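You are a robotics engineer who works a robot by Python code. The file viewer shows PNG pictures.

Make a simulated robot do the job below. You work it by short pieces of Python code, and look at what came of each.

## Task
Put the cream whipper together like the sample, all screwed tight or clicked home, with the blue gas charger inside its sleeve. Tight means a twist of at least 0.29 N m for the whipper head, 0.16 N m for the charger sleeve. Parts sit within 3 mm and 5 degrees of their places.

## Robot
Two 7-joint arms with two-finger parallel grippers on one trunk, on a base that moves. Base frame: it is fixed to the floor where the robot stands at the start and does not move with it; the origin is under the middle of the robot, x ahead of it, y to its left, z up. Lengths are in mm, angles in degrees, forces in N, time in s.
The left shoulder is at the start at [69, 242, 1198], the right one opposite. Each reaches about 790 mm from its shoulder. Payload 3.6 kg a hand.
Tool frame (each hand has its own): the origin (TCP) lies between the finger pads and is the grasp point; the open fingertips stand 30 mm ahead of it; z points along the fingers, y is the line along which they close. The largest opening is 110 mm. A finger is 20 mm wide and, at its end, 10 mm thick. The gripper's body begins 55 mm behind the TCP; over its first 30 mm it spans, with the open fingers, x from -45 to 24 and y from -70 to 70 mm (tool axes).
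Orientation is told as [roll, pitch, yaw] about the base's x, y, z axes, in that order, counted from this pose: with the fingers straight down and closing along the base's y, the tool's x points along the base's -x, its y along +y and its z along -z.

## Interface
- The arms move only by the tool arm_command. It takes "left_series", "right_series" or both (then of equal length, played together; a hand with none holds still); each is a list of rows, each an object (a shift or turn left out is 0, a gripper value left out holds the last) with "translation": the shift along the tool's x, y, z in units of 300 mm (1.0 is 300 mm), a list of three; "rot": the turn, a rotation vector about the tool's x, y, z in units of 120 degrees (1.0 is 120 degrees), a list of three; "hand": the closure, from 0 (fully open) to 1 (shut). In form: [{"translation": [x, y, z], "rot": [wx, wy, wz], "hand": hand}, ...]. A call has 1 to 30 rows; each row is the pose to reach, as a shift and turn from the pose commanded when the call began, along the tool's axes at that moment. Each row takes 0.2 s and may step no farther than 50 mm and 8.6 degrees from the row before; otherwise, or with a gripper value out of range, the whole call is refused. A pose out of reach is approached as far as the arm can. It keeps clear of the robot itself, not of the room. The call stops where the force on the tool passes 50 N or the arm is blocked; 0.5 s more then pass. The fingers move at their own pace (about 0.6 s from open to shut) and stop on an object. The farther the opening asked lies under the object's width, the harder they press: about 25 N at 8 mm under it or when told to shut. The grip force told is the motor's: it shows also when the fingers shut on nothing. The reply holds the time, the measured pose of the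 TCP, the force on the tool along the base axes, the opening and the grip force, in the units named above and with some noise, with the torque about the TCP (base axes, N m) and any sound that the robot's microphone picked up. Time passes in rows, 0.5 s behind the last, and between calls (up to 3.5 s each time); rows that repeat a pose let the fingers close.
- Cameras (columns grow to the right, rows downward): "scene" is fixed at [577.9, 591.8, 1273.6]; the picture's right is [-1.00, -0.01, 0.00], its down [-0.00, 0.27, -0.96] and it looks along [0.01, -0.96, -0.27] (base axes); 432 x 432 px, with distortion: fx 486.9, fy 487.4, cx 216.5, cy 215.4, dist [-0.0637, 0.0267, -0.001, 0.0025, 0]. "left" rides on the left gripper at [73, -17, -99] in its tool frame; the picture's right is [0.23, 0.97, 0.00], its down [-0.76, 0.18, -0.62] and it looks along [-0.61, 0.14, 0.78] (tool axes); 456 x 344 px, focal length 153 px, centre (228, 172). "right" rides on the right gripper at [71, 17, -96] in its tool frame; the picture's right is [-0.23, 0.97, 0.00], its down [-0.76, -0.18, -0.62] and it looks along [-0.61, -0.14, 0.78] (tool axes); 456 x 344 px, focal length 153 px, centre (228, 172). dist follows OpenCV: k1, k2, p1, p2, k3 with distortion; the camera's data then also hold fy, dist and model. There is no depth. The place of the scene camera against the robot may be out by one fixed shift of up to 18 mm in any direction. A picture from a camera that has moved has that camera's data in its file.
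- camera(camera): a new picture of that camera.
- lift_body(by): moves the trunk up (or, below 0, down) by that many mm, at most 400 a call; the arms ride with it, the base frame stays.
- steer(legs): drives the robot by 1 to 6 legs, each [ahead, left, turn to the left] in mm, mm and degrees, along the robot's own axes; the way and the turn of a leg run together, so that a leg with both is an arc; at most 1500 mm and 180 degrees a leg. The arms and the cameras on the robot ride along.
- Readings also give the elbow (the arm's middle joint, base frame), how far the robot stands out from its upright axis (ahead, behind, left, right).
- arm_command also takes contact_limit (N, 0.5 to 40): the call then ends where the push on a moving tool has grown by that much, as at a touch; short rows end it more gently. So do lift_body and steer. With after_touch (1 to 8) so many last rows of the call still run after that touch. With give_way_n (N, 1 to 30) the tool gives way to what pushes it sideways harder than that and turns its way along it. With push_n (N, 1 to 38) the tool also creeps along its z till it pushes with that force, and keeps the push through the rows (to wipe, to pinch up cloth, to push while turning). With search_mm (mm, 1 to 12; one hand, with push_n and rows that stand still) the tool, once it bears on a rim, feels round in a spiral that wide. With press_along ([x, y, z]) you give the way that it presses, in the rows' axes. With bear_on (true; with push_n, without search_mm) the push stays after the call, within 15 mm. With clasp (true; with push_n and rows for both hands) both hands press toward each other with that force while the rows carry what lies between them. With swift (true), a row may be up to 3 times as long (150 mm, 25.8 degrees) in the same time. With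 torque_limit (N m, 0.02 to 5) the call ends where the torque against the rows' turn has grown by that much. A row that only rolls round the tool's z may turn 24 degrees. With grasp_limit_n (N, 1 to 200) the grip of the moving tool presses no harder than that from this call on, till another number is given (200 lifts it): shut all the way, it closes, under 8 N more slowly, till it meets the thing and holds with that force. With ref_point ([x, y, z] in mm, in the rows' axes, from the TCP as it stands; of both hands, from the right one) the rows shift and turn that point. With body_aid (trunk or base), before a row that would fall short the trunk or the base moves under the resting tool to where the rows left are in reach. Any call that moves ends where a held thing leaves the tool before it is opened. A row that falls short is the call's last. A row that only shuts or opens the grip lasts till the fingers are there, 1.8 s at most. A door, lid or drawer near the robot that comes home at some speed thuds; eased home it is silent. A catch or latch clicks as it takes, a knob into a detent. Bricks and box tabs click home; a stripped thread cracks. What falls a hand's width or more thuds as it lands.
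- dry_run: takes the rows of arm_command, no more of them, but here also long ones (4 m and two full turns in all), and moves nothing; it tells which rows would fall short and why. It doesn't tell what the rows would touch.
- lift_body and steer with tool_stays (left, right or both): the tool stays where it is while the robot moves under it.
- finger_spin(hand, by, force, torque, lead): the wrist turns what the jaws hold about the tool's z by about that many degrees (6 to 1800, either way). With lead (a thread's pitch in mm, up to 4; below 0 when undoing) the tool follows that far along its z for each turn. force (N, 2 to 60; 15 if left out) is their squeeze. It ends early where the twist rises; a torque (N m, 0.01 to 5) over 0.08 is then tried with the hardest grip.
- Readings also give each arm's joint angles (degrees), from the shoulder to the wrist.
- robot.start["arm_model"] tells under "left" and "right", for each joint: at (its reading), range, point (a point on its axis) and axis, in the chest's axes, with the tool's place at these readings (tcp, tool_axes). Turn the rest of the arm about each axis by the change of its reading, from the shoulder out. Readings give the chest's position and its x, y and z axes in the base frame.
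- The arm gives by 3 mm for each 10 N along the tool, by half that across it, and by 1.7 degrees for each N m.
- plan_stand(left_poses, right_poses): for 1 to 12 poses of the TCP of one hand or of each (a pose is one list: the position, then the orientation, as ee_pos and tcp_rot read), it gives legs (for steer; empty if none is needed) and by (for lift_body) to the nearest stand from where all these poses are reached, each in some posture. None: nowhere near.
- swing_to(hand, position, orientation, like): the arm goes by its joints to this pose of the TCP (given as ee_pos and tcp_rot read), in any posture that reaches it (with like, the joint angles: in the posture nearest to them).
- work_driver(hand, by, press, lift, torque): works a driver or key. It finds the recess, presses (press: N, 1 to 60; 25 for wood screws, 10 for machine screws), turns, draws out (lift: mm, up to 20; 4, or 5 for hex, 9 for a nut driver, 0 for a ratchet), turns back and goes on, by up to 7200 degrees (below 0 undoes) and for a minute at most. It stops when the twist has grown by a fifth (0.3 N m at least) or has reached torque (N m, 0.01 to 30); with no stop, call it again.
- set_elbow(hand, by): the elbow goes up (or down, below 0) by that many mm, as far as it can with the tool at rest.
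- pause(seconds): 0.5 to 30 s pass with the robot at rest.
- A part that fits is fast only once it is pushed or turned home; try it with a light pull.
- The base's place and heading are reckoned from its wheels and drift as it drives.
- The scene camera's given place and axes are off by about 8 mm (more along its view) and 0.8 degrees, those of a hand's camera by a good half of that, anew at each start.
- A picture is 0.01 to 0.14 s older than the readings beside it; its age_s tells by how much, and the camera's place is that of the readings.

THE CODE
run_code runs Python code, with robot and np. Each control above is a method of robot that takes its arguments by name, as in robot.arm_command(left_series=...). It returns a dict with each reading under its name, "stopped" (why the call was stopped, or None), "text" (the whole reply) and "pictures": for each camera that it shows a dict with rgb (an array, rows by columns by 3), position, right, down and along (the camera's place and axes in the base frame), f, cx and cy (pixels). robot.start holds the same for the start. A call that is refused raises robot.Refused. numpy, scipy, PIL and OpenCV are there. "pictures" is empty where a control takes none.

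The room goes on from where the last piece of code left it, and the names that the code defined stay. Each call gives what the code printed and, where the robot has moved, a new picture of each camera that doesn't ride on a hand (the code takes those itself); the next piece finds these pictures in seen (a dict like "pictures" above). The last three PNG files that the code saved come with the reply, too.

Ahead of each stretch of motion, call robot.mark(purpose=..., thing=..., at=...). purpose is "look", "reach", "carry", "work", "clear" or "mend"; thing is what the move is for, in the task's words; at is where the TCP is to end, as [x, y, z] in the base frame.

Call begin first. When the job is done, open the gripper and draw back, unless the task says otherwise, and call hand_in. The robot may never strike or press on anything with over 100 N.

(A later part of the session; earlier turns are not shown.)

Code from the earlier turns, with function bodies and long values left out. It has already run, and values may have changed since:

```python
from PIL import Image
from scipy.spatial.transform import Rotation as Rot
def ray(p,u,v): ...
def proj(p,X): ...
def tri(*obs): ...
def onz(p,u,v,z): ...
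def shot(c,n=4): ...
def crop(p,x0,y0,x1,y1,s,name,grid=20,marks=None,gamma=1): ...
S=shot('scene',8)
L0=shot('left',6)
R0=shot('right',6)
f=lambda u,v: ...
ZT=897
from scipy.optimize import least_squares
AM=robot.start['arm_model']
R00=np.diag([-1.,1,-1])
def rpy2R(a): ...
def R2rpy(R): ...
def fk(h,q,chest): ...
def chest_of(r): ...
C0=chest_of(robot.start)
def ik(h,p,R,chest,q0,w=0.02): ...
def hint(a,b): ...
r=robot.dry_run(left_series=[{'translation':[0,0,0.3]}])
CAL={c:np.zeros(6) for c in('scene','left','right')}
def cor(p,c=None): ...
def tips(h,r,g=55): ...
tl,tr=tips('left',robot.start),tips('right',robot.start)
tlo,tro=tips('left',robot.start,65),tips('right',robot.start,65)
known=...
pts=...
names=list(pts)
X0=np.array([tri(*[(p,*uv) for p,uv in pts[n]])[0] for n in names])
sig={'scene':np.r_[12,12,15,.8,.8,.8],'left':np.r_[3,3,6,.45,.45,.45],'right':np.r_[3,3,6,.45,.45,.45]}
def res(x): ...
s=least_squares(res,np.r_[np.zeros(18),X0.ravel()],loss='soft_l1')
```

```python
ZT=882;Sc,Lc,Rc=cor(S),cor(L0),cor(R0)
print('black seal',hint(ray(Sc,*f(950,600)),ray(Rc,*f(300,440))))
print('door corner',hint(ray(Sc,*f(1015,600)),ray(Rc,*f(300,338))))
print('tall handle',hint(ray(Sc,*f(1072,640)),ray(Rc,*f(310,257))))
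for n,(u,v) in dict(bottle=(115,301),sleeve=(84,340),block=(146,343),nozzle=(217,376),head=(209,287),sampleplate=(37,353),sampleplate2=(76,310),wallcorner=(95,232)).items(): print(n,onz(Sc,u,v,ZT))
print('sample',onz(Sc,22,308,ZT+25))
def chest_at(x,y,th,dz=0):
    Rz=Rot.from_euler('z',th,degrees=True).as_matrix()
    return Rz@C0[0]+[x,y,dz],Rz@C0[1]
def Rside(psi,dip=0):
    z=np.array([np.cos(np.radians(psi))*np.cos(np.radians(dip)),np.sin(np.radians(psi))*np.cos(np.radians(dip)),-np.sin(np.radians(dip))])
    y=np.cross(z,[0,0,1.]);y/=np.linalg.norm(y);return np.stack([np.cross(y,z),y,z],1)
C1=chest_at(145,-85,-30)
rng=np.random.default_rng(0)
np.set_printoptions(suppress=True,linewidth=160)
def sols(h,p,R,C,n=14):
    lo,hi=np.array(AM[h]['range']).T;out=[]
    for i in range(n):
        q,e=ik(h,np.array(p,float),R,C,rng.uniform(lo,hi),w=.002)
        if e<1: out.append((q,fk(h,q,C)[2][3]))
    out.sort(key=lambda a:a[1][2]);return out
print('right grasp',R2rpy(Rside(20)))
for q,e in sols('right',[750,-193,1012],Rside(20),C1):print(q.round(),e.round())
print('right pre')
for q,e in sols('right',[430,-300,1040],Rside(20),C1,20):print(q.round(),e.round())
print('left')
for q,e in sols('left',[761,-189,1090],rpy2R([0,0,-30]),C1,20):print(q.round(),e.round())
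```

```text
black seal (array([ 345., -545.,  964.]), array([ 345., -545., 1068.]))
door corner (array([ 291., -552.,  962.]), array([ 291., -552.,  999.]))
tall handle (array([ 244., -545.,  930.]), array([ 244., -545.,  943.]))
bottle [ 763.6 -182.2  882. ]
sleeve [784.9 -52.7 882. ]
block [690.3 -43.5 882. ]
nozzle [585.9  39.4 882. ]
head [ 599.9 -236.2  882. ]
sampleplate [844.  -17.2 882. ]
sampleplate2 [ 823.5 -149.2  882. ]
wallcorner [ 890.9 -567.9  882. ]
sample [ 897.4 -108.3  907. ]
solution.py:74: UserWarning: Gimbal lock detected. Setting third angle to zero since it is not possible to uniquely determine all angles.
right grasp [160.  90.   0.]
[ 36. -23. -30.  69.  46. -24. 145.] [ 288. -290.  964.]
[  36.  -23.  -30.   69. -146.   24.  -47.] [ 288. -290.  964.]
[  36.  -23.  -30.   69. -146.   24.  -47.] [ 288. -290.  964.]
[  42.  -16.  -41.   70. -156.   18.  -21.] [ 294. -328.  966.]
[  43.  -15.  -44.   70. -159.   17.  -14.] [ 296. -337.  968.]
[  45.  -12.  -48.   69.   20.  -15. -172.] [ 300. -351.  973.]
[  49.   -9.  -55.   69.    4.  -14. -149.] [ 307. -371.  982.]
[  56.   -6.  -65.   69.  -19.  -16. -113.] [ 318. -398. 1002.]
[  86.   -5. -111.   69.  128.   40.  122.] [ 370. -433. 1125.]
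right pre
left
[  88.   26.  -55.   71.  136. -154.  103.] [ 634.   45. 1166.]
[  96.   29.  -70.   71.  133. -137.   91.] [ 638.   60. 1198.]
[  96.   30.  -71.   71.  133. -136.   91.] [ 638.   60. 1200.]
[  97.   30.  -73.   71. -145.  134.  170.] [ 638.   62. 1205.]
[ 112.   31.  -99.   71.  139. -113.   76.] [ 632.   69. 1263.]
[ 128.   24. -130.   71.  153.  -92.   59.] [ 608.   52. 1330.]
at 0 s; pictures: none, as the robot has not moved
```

```python
C1=chest_at(150,-85,-30)
B=np.array([761,-188,1012.])
for psi in (25,35):
    R=Rside(psi);print('grasp',psi)
    for q,e in sols('right',B-15*R[:,2],R,C1,16):print(q.round(),e.round())
    print('pre',psi)
    for q,e in sols('right',B-115*R[:,2],R,C1,16):print(q.round(),e.round())
for p,psi in (([400,-230,1010],45),([410,-260,1000],35)):
    print('wait',p,psi)
    for q,e in sols('right',p,Rside(psi),C1,20):print(q.round(),e.round())
```

```text
grasp 25
[ 36. -23. -27.  71.  59. -32. 135.] [ 291. -290.  962.]
[ 40. -16. -37.  71.  56. -23. 147.] [ 295. -329.  962.]
[  47.   -9.  -49.   71. -144.   15.  -19.] [ 304. -368.  974.]
[ 63.  -1. -76.  71. 142.  14.  84.] [ 331. -429. 1027.]
[ 63.  -1. -76.  71. 142.  14.  84.] [ 331. -430. 1027.]
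[ 69.   0. -84.  71. -41. -18. -69.] [ 341. -440. 1049.]
[  79.   -0. -100.   71.  -44.  -28.  -45.] [ 358. -449. 1093.]
[  82.   -1. -104.   71.  -43.  -31.  -39.] [ 363. -448. 1106.]
[ 107.  -19. -147.   71.  -20.  -59.    7.] [ 398. -374. 1219.]
pre 25
[ 22. -12. -28.  98.  56. -43. 148.] [ 213. -310.  911.]
[ 32.   2. -43.  98.  43. -29. 172.] [ 220. -393.  921.]
[ 17. -23. -18.  98.  59. -54. 138.] [ 217. -252.  923.]
[ 17. -23. -18.  98.  59. -54. 138.] [ 217. -252.  923.]
[  35.    6.  -48.   98. -157.   25.  -10.] [ 225. -417.  931.]
[  37.    7.  -50.   98.   32.  -24. -172.] [ 228. -426.  935.]
[  39.    8.  -53.   98. -164.   23.    3.] [ 230. -435.  940.]
[  39.    8.  -53.   98. -164.   23.    3.] [ 230. -435.  940.]
[  50.   15.  -67.   98.   -3.  -21. -123.] [ 249. -482.  978.]
[ 51.  15. -68.  98. 164.  21.  50.] [ 251. -486.  981.]
[ 65.  18. -86.  98. -28. -28. -79.] [ 278. -518. 1036.]
[  90.   14. -116.   98.  -33.  -49.  -37.] [ 328. -523. 1143.]
grasp 35
[ 40. -23. -21.  65.  77. -45. 123.] [ 306. -302.  974.]
[  40.  -23.  -21.   65. -126.   45.  -80.] [ 306. -302.  974.]
[  49.  -10.  -44.   65. -104.   27.  -67.] [ 312. -370.  982.]
[ 60.  -2. -66.  65. -68.   9. -71.] [ 328. -421. 1018.]
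[  66.   -0.  -77.   65.    5.    4. -131.] [ 337. -437. 1041.]
[  68.    0.  -80.   65.   32.    5. -156.] [ 340. -441. 1047.]
[  70.    0.  -82.   65.   50.    7. -172.] [ 342. -444. 1054.]
[ 74.   1. -89.  65.  70.  11. 172.] [ 349. -449. 1071.]
[ 76.   1. -94.  65. -95. -15.  -5.] [ 353. -451. 1083.]
[ 79.   0. -98.  65.  82.  18. 165.] [ 357. -452. 1094.]
[ 104.  -16. -147.   65.  -42.  -54.   20.] [ 396. -389. 1207.]
pre 35
[ 34.   0. -35.  91.  80. -39. 142.] [ 235. -396.  930.]
[ 24. -23. -10.  91.  75. -69. 134.] [ 247. -274.  934.]
[ 24. -23. -10.  91.  75. -69. 134.] [ 247. -274.  934.]
[  37.    4.  -40.   91. -117.   34.  -53.] [ 237. -418.  937.]
[  47.   13.  -56.   91. -111.   18.  -38.] [ 247. -473.  969.]
[  60.   19.  -74.   91. -154.    3.   26.] [ 264. -514. 1017.]
[ 65.  20. -81.  91. -59.  -6. -58.] [ 274. -526. 1040.]
[ 70.  20. -87.  91. 106.  11. 132.] [ 281. -532. 1058.]
[  88.   17. -111.   91.  -64.  -31.  -18.] [ 314. -537. 1134.]
[ 111.   -1. -147.   91.  -40.  -66.   12.] [ 369. -463. 1244.]
wait [400, -230, 1010] 45
[ -13.    5.  -17.  140. -128.   73.  -78.] [   6. -305.  897.]
[ -15.   -1.  -14.  140. -132.   81.  -83.] [  14. -273.  899.]
[ -1.  30. -33. 140.  83. -40. 145.] [   2. -442.  920.]
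[  29.   50.  -68.  140. -164.    9.   17.] [  58. -565.  996.]
[  29.   50.  -68.  140. -164.    9.   17.] [  58. -565.  996.]
[  32.   51.  -71.  140.    5.   -9. -142.] [  64. -572. 1003.]
[  40.   52.  -79.  140.  -30.  -10. -105.] [  79. -585. 1019.]
[ 49.  52. -89. 140. 123.  15.  92.] [  96. -597. 1038.]
[  79.   47. -121.  140.  -62.  -37.  -49.] [ 167. -618. 1109.]
[  96.   36. -141.  140.   91.   58.  114.] [ 232. -605. 1167.]
wait [410, -260, 1000] 35
[-18.  -6.  -9. 140.  90. -78. 139.] [  11. -243.  907.]
[ -19.   -8.   -8.  140. -135.   81.  -88.] [  17. -230.  910.]
[ -19.  -11.   -6.  140. -137.   85.  -90.] [  24. -216.  913.]
[  -4.   32.  -32.  140. -125.   31.  -47.] [ -16. -443.  926.]
[  14.   48.  -54.  140.   17.  -12. -159.] [  19. -535.  974.]
[  15.   48.  -55.  140.   12.  -12. -154.] [  21. -538.  976.]
[  16.   49.  -56.  140.    7.  -12. -149.] [  23. -542.  979.]
[  29.   53.  -70.  140.  -34.  -15. -102.] [  47. -571. 1005.]
[ 51.  54. -94. 140. -54. -28. -71.] [  90. -603. 1047.]
[  88.   43. -135.  140.   95.   59.  106.] [ 195. -617. 1137.]
[  98.   33. -147.  140.   90.   74.  107.] [ 244. -600. 1174.]
at 0 s; pictures: none, as the robot has not moved
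```

```python
print('tall handle',tri((Sc,*f(1072,635)),(Rc,*f(295,265))))
C1=chest_at(140,-89,-30)
qw,e=ik('right',np.array([415,-255,1010.]),Rside(38),C1,np.array([-8,10,-22,138,-125,58,-68.]));print(qw.round(),e)
q0=np.array(AM['right']['at'])
for t in np.linspace(0,1,11):
    p,R,pts=fk('right',q0+(qw-q0)*t,C0);print(round(t,1),'tcp',p.round(),'wrist',pts[5].round(),'elbow',pts[3].round())
pw,Rw,_=fk('right',qw,C0);print(pw,R2rpy(Rw))
crop(R0,0,40,220,240,5,'a.png');crop(S,320,0,432,240,5,'b.png')
```

```text
tall handle (array([ 241.9, -569.4,  928.4]), [4.9, 4.9])
[  -9.   11.  -20.  139. -128.   59.  -66.] 0.0008452169950100114
0.0 tcp [ 323. -255. 1265.] wrist [ 323. -255. 1455.] elbow [ 215. -489. 1323.]
0.1 tcp [ 353. -222. 1215.] wrist [ 354. -224. 1405.] elbow [ 257. -473. 1293.]
0.2 tcp [ 369. -182. 1163.] wrist [ 373. -198. 1353.] elbow [ 291. -456. 1249.]
0.3 tcp [ 370. -136. 1115.] wrist [ 381. -178. 1300.] elbow [ 313. -438. 1193.]
0.4 tcp [ 358.  -89. 1075.] wrist [ 380. -163. 1249.] elbow [ 318. -419. 1130.]
0.5 tcp [ 338.  -45. 1050.] wrist [ 372. -153. 1202.] elbow [ 304. -399. 1065.]
0.6 tcp [ 319.   -8. 1038.] wrist [ 359. -150. 1158.] elbow [ 272. -379. 1003.]
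0.7 tcp [ 308.   17. 1036.] wrist [ 340. -152. 1117.] elbow [ 223. -358.  951.]
0.8 tcp [ 306.   26. 1036.] wrist [ 317. -158. 1079.] elbow [ 159. -337.  914.]
0.9 tcp [ 313.   19. 1029.] wrist [ 287. -169. 1042.] elbow [  86. -315.  894.]
1.0 tcp [ 321.   -6. 1010.] wrist [ 250. -183. 1010.] elbow [   8. -293.  896.]
[ 321.15707279   -6.26031664 1009.99956397] [168.93930116  89.9998739   56.93935201]
at 0 s; pictures: a.png, b.png
```

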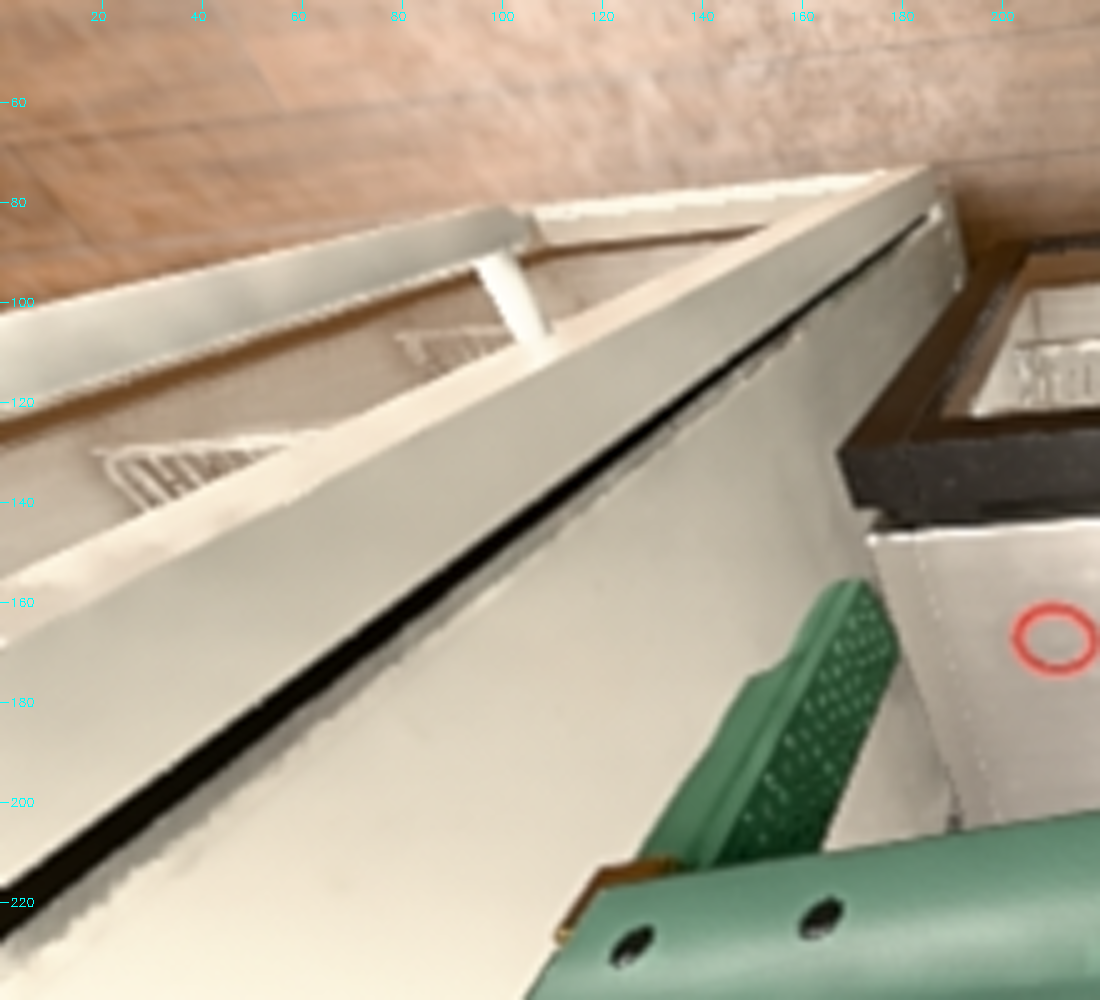

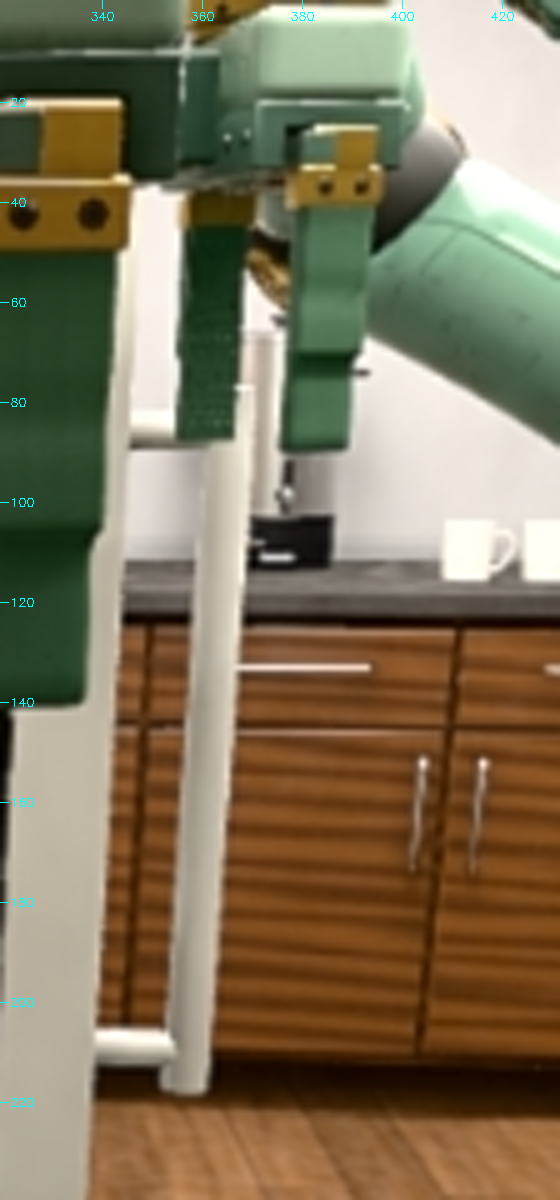

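```python
print(np.abs(rpy2R([112,90,0])-Rside(68)).max())
robot.mark(purpose='reach',thing='whipper bottle',at=[321,-6,1010])
r=robot.swing_to(hand='right',position=[321,-6,1010],orientation=[112,90,0],like=[float(x) for x in qw])
print(r['text']);last=r
```

```text
2.220446049250313e-16
t: 3.8
left_ee_pos: [492.8, 117.4, 1236.3]
left_tcp_rot: [0.0, 0.1, 0.0]
left_contact_force: [-0.8, -0.1, 0.7]
left_ft_torque: [0.03, 0.0, -0.03]
left_finger_gap: 109.9
left_finger_force: 0.0
left_joint angles: [132.0, 23.2, -99.4, 79.9, 163.8, -124.5, 100.4]
left_elbow: [317.6, 335.7, 1365.1]
right_ee_pos: [321.6, -6.1, 1008.3]
right_tcp_rot: [-96.8, 89.7, 151.3]
right_contact_force: [-0.7, 0.2, 0.0]
right_ft_torque: [0.01, -0.01, -0.01]
right_finger_gap: 110.1
right_finger_force: 0.1
right_joint angles: [62.4, 50.8, -101.6, 138.2, -52.6, -29.7, -64.7]
right_elbow: [244.9, -465.6, 1068.0]
trunk travel left (down, up): [-314.0, 449.0]
robot x, y, heading: [-1.8, 0.9, -0.2]
stands out: [548.0, 270.0, 409.0, 533.0]
chest position: [49.7, 0.3, 1201.4]
chest axes: [[0.9908, 0.0, -0.1354], [0.0, 1.0, 0.0001], [0.1354, -0.0001, 0.9908]]
at 4 s; pictures: scene
```

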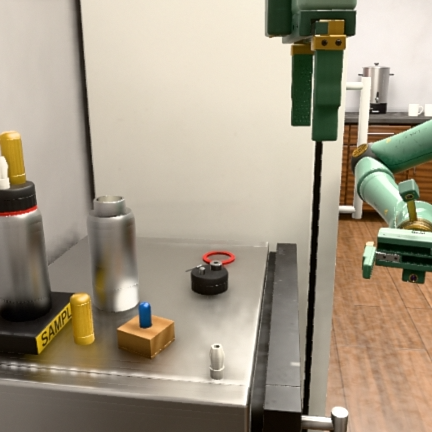

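```python
def show(r,hs=('left','right')):
    global last
    last=r
    print('t',r['t'],'stopped',r['stopped'],'base',r['robot x, y, heading'],'chest',r['chest position'])
    for h in hs: print(' ',h,r[h+'_ee_pos'],r[h+'_tcp_rot'],'F',r[h+'_contact_force'],'T',r[h+'_ft_torque'],'gap',r[h+'_finger_gap'],r[h+'_finger_force'],'q',r[h+'_joint angles'],'el',r[h+'_elbow'])
    for k in r:
        if k not in robot.start: print('  *',k,r[k])
robot.mark(purpose='reach',thing='whipper bottle',at=[321,-6,1010])
r=robot.set_elbow(hand='right',by=-160);show(r)
```

```text
t 5.8 stopped None base [-1.8, 0.9, -0.2] chest [49.6, 0.4, 1201.0]
  left [492.7, 117.5, 1236.4] [0.0, 0.1, 0.1] F [1.1, -0.5, -0.2] T [0.0, 0.02, 0.02] gap 109.9 0.1 q [132.1, 23.2, -99.4, 79.9, 163.8, -124.6, 100.4] el [315.0, 335.4, 1361.8]
  right [321.6, -6.2, 1008.3] [-89.7, 89.9, 158.7] F [-0.4, 0.7, -0.2] T [0.02, 0.01, -0.02] gap 110.1 0.1 q [21.0, 45.2, -56.3, 138.3, 30.1, -14.4, -166.9] el [143.3, -448.3, 970.1]
  * right hand out of reach, approached as far as the arm can row 1
at 6 s; pictures: scene
```

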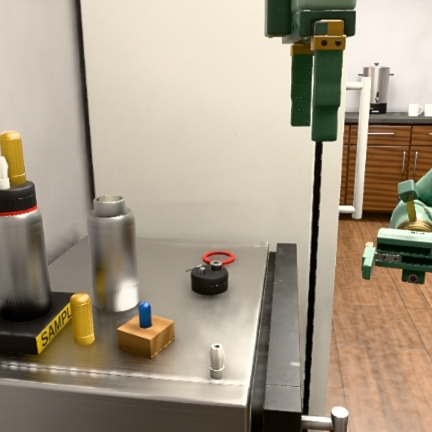

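```python
V={'S0':S,'L0':L0,'R0':R0}
def snap(c,name,n=4):
    p=shot(c,n);p['cam']=c;p['r']={k:v for k,v in last.items() if k!='pictures'};V[name]=p;return p
def full(p,name,s=3): crop(p,0,0,p['rgb'].shape[1],p['rgb'].shape[0],s,name,grid=40)
robot.mark(purpose='reach',thing='red gasket ring',at=[624,-234,1236])
r=robot.steer(legs=[[162,-50,-30]]);show(r)
full(snap('left','L1'),'a.png');full(snap('right','R1'),'b.png');snap('scene','S1');
```

```text
t 8.6 stopped None base [142.2, -88.9, -30.2] chest [186.6, -117.3, 1201.0]
  left [628.6, -241.1, 1236.1] [0.0, 0.1, -30.5] F [-0.3, -0.2, -0.2] T [0.0, 0.02, -0.02] gap 109.9 0.1 q [132.1, 23.2, -99.4, 79.9, 163.8, -124.5, 100.4] el [587.9, 39.7, 1362.7]
  right [418.6, -259.9, 1009.4] [-100.4, 89.9, 117.4] F [0.1, -0.2, 0.0] T [0.03, -0.03, 0.04] gap 110.1 0.1 q [21.0, 45.3, -56.3, 138.3, 29.8, -14.4, -166.7] el [34.9, -546.5, 971.8]
at 9 s; pictures: scene, a.png, b.png
```

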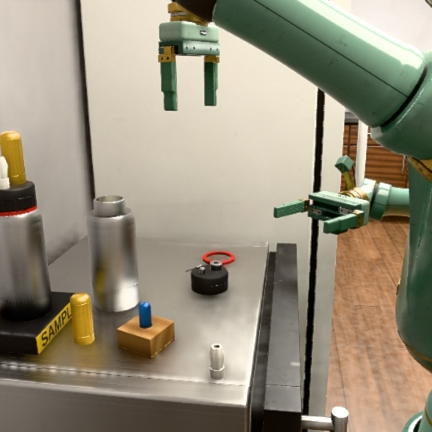

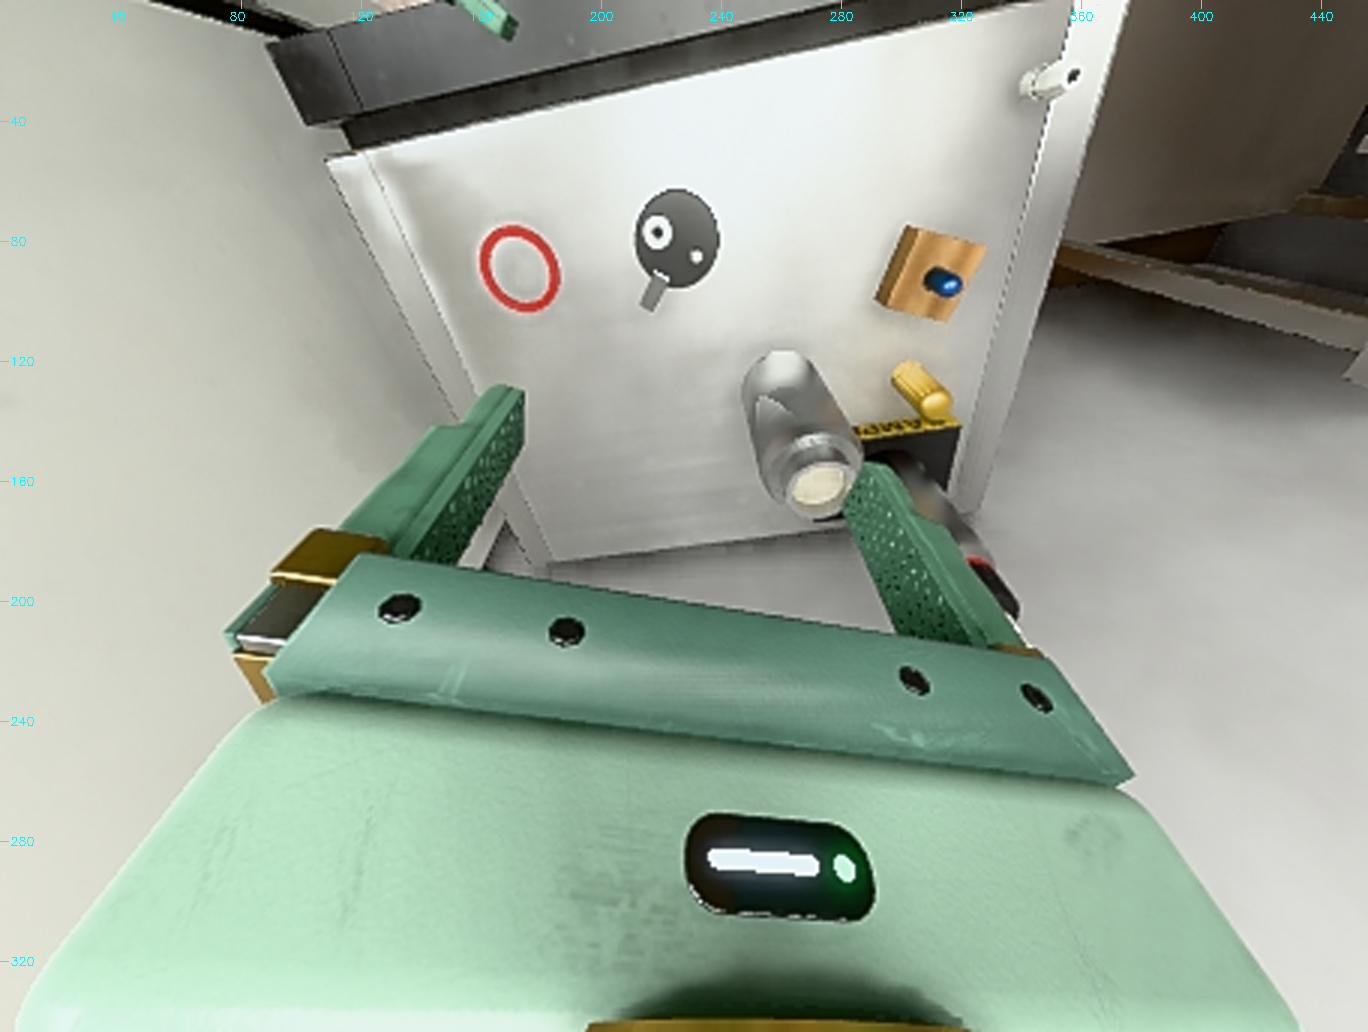

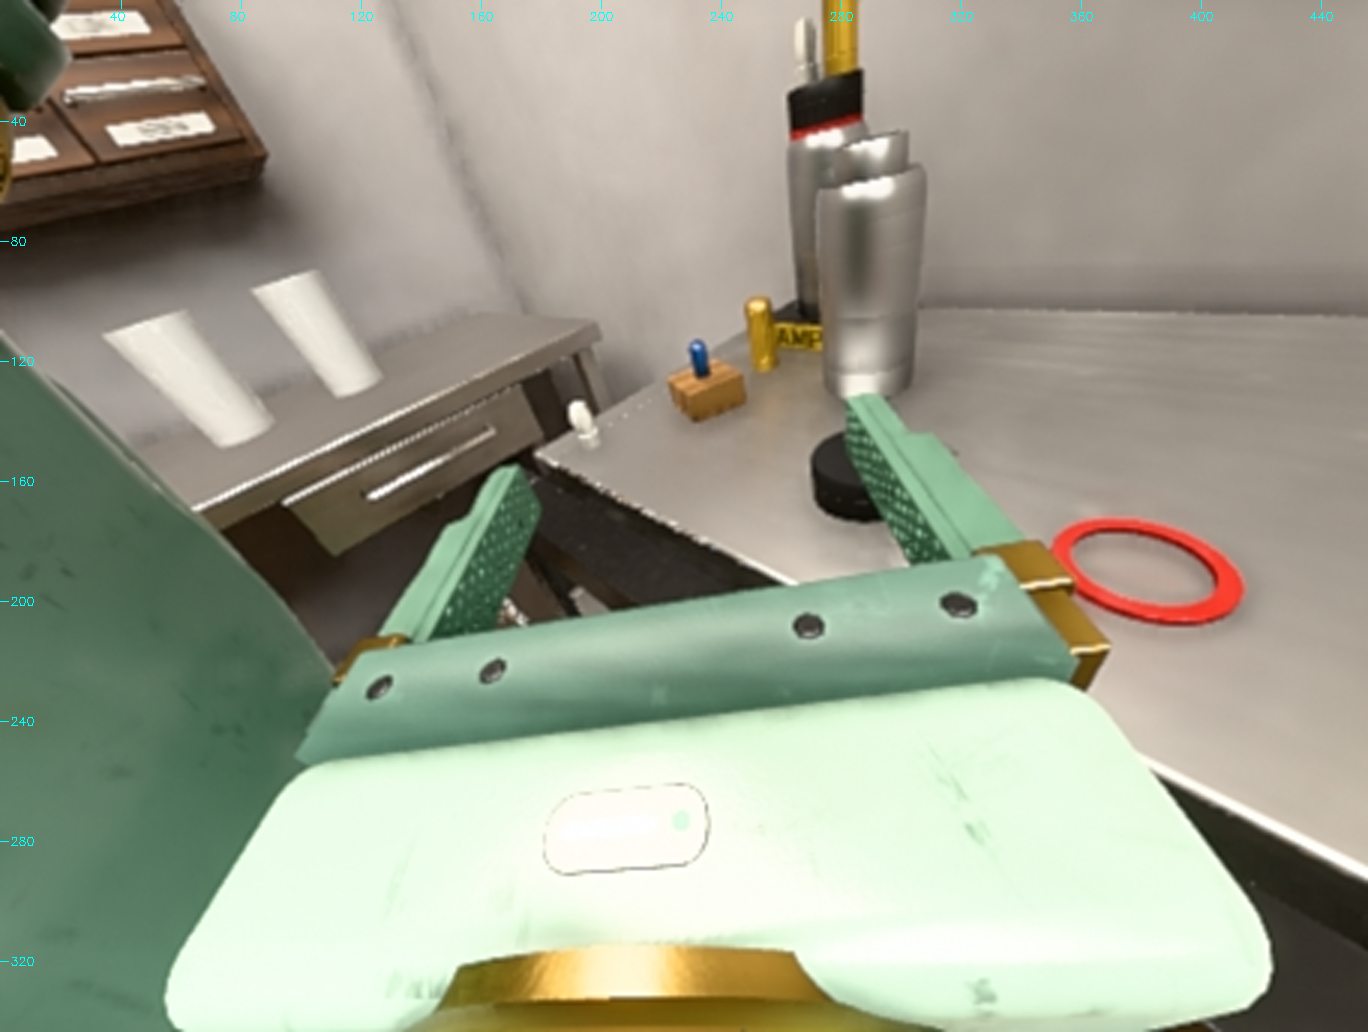

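```python
def pose(h,r=None):
    r=r or last;return np.array(r[h+'_ee_pos'],float),rpy2R(r[h+'_tcp_rot'])
def Rd(yaw): return rpy2R([0,0,yaw])
def mkrows(h,p1,R1,via=(),gap=None,step=38,rstep=7,n=None,ease=True):
    p0,R0_=pose(h);ctrl=np.array([p0,*via,p1],float)
    tt=np.linspace(0,1,201)
    from scipy.special import comb
    k=len(ctrl)-1
    path=sum(comb(k,i)*((1-tt)**(k-i)*tt**i)[:,None]*ctrl[i] for i in range(k+1))
    sl=np.r_[0,np.cumsum(np.linalg.norm(np.diff(path,axis=0),axis=1))]+tt*1e-6
    rv=Rot.from_matrix(R0_.T@R1).as_rotvec(degrees=True)
    pk=1.25 if ease else 1
    n=n or int(max(1,np.ceil(sl[-1]*pk/step),np.ceil(np.linalg.norm(rv)*pk/rstep)))
    rows=[];g0=last[h+'_finger_gap']
    for i in range(1,n+1):
        u=i/n
        if ease:u=u-0.25*np.sin(2*np.pi*u)/(2*np.pi)
        p=np.array([np.interp(u*sl[-1],sl,path[:,j]) for j in range(3)])
        row={'translation':(R0_.T@(p-p0)/300).tolist(),'rot':(rv*u/120).tolist()}
        if gap is not None: row['hand']=float(1-gap/110)
        rows.append(row)
    return rows
def go(h,p1,R1=None,via=(),gap=None,step=38,rstep=7,n=None,ease=True,**kw):
    if R1 is None:R1=pose(h)[1]
    r=robot.arm_command(**{h+'_series':mkrows(h,p1,R1,via,gap,step,rstep,n,ease)},**kw);show(r,(h,));return r
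L1=V['L1'];print(onz(cor(L1),172.7,89,ZT+4),tri((cor(L1),172.7,89),(cor(V['R1']),380.5,189),(Sc,218.3,257)))
g=onz(cor(L1),172.7,89,ZT+4)
tgt=[g[0],g[1],ZT+30+35]
print(robot.dry_run(left_series=mkrows('left',tgt,Rd(-30)))['text'])
robot.mark(purpose='reach',thing='red gasket ring',at=tgt)
go('left',tgt,Rd(-30),via=[[g[0],g[1],1130]],gap=88,step=45)
full(snap('left','L2'),'a.png');full(snap('right','R2'),'b.png');snap('scene','S2');
```

```text
[ 584.8 -384.3  886. ] (array([ 583.7, -385.1,  883.5]), [1.3, 0.6, 1.7])
every row is in reach
t 11.1 stopped None base [142.1, -88.8, -30.2] chest [186.2, -116.8, 1201.1]
  left [584.2, -383.3, 947.5] [0.1, -0.2, -29.9] F [0.2, -0.1, -0.8] T [-0.01, 0.04, -0.01] gap 88.2 0.0 q [98.3, 0.2, -103.3, 65.7, 123.7, -93.4, 93.4] el [580.0, -98.2, 1194.5]
  * left joints allow a turn about the tool's z of [280.0, -100.0]
at 11 s; pictures: scene, a.png, b.png
```

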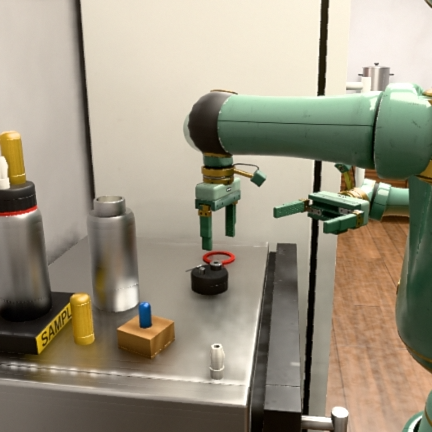

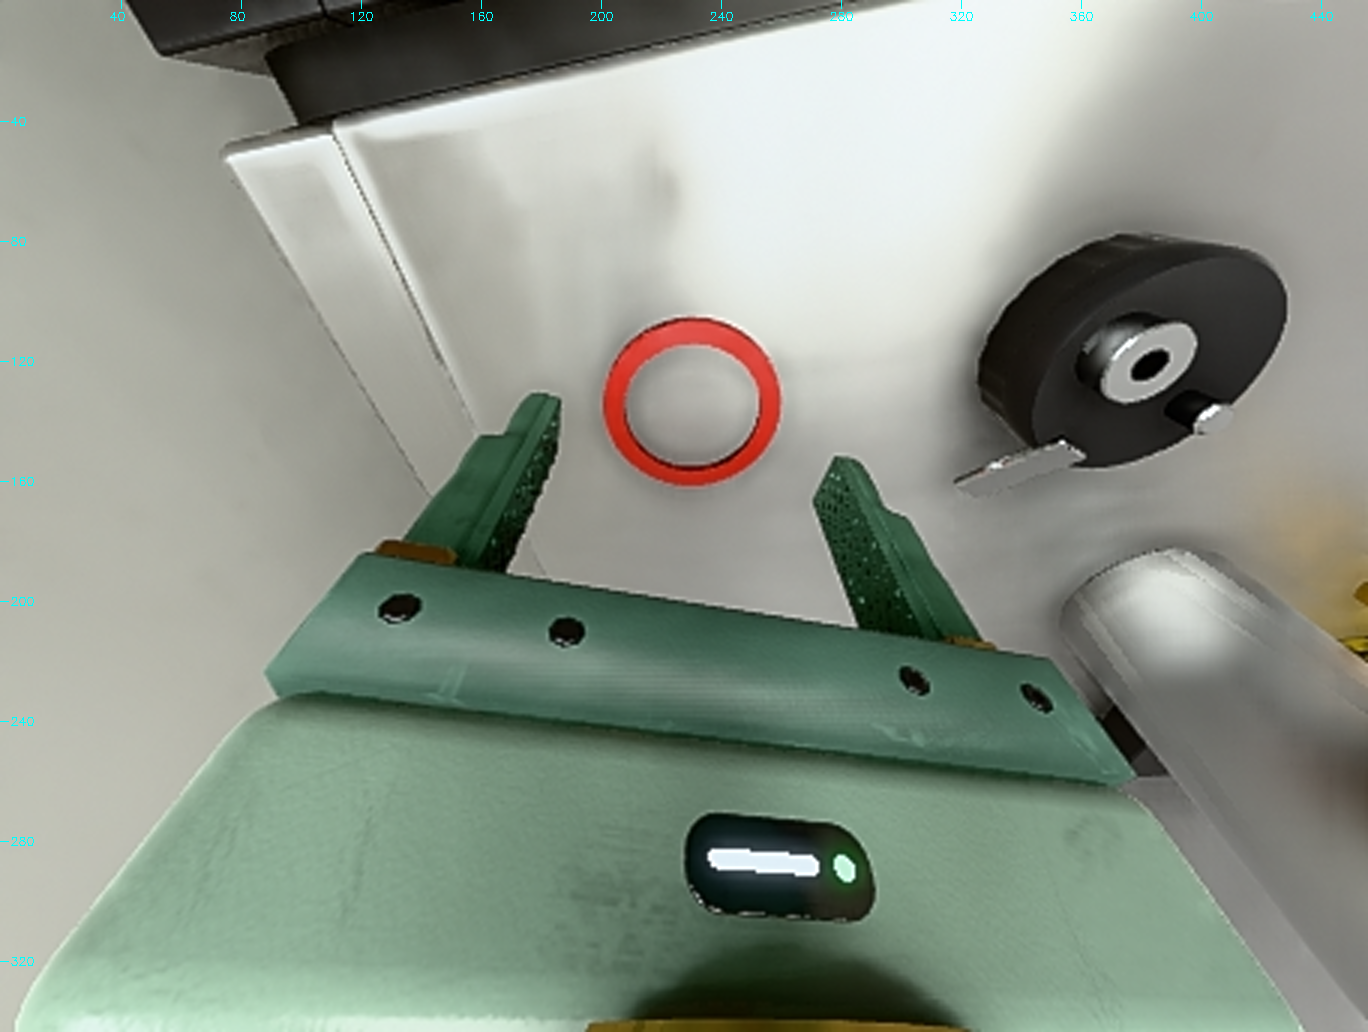

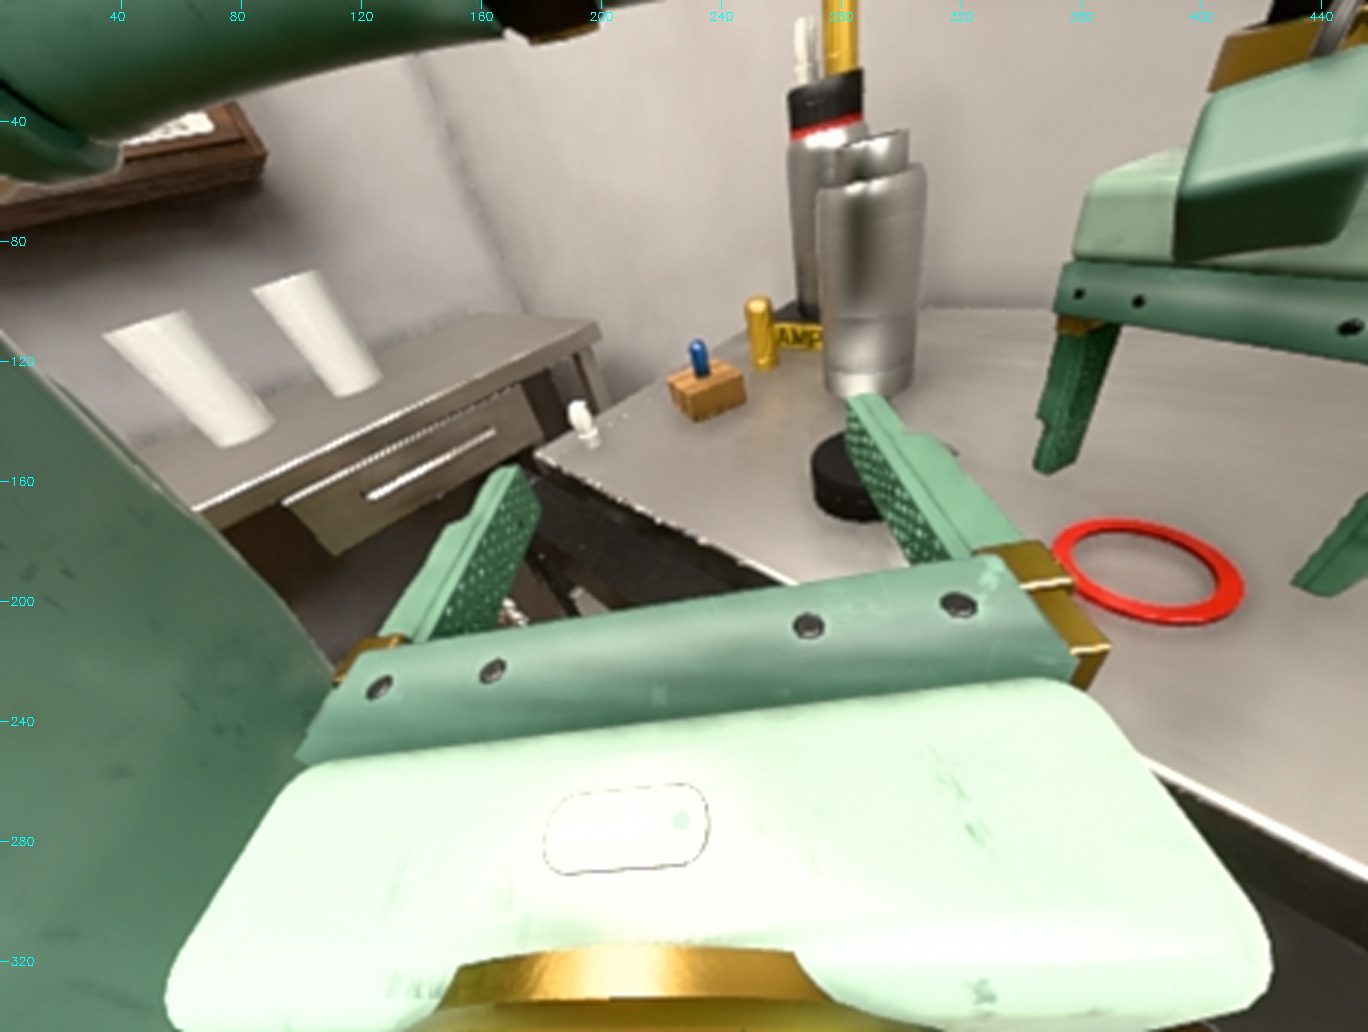

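```python
def tiles(lst,name,s=8,cols=3,w=50):
    ims=[]
    for p,u,v,*m in lst:
        H,W=p['rgb'].shape[:2];x0=int(np.clip(u-w//2,0,W-w));y0=int(np.clip(v-w//2,0,H-w))
        crop(p,x0,y0,x0+w,y0+w,s,'/tmp/t.bmp',grid=10,marks=m[0] if m else None);ims.append(np.array(Image.open('/tmp/t.bmp')))
    while len(ims)%cols:ims.append(ims[0]*0)
    Image.fromarray(np.vstack([np.hstack(ims[i:i+cols]) for i in range(0,len(ims),cols)])).save(name)
L2,R2,S2=V['L2'],V['R2'],V['S2']
t2=np.r_[tips('left',last,44.1),tips('left',last,54.1)]
m=proj(cor(L2),t2);mr=proj(cor(R2),t2);ms=proj(cor(S2),t2)
t3=np.r_[tips('right',last,55),tips('right',last,65)]
tiles([(L2,182,140,m),(L2,278,160,m),(R2,352,150,mr),(R2,436,185,mr),(S2,218,240,ms),(S2,280,212,proj(cor(S2),t3)),(R2,172,160,proj(cor(R2),t3)),(R2,287,138,proj(cor(R2),t3)),(L1,273,158)],'a.png')
crop(L2,310,70,440,175,9,'b.png',grid=10)
```

```text
at 11 s; pictures: a.png, b.png
```

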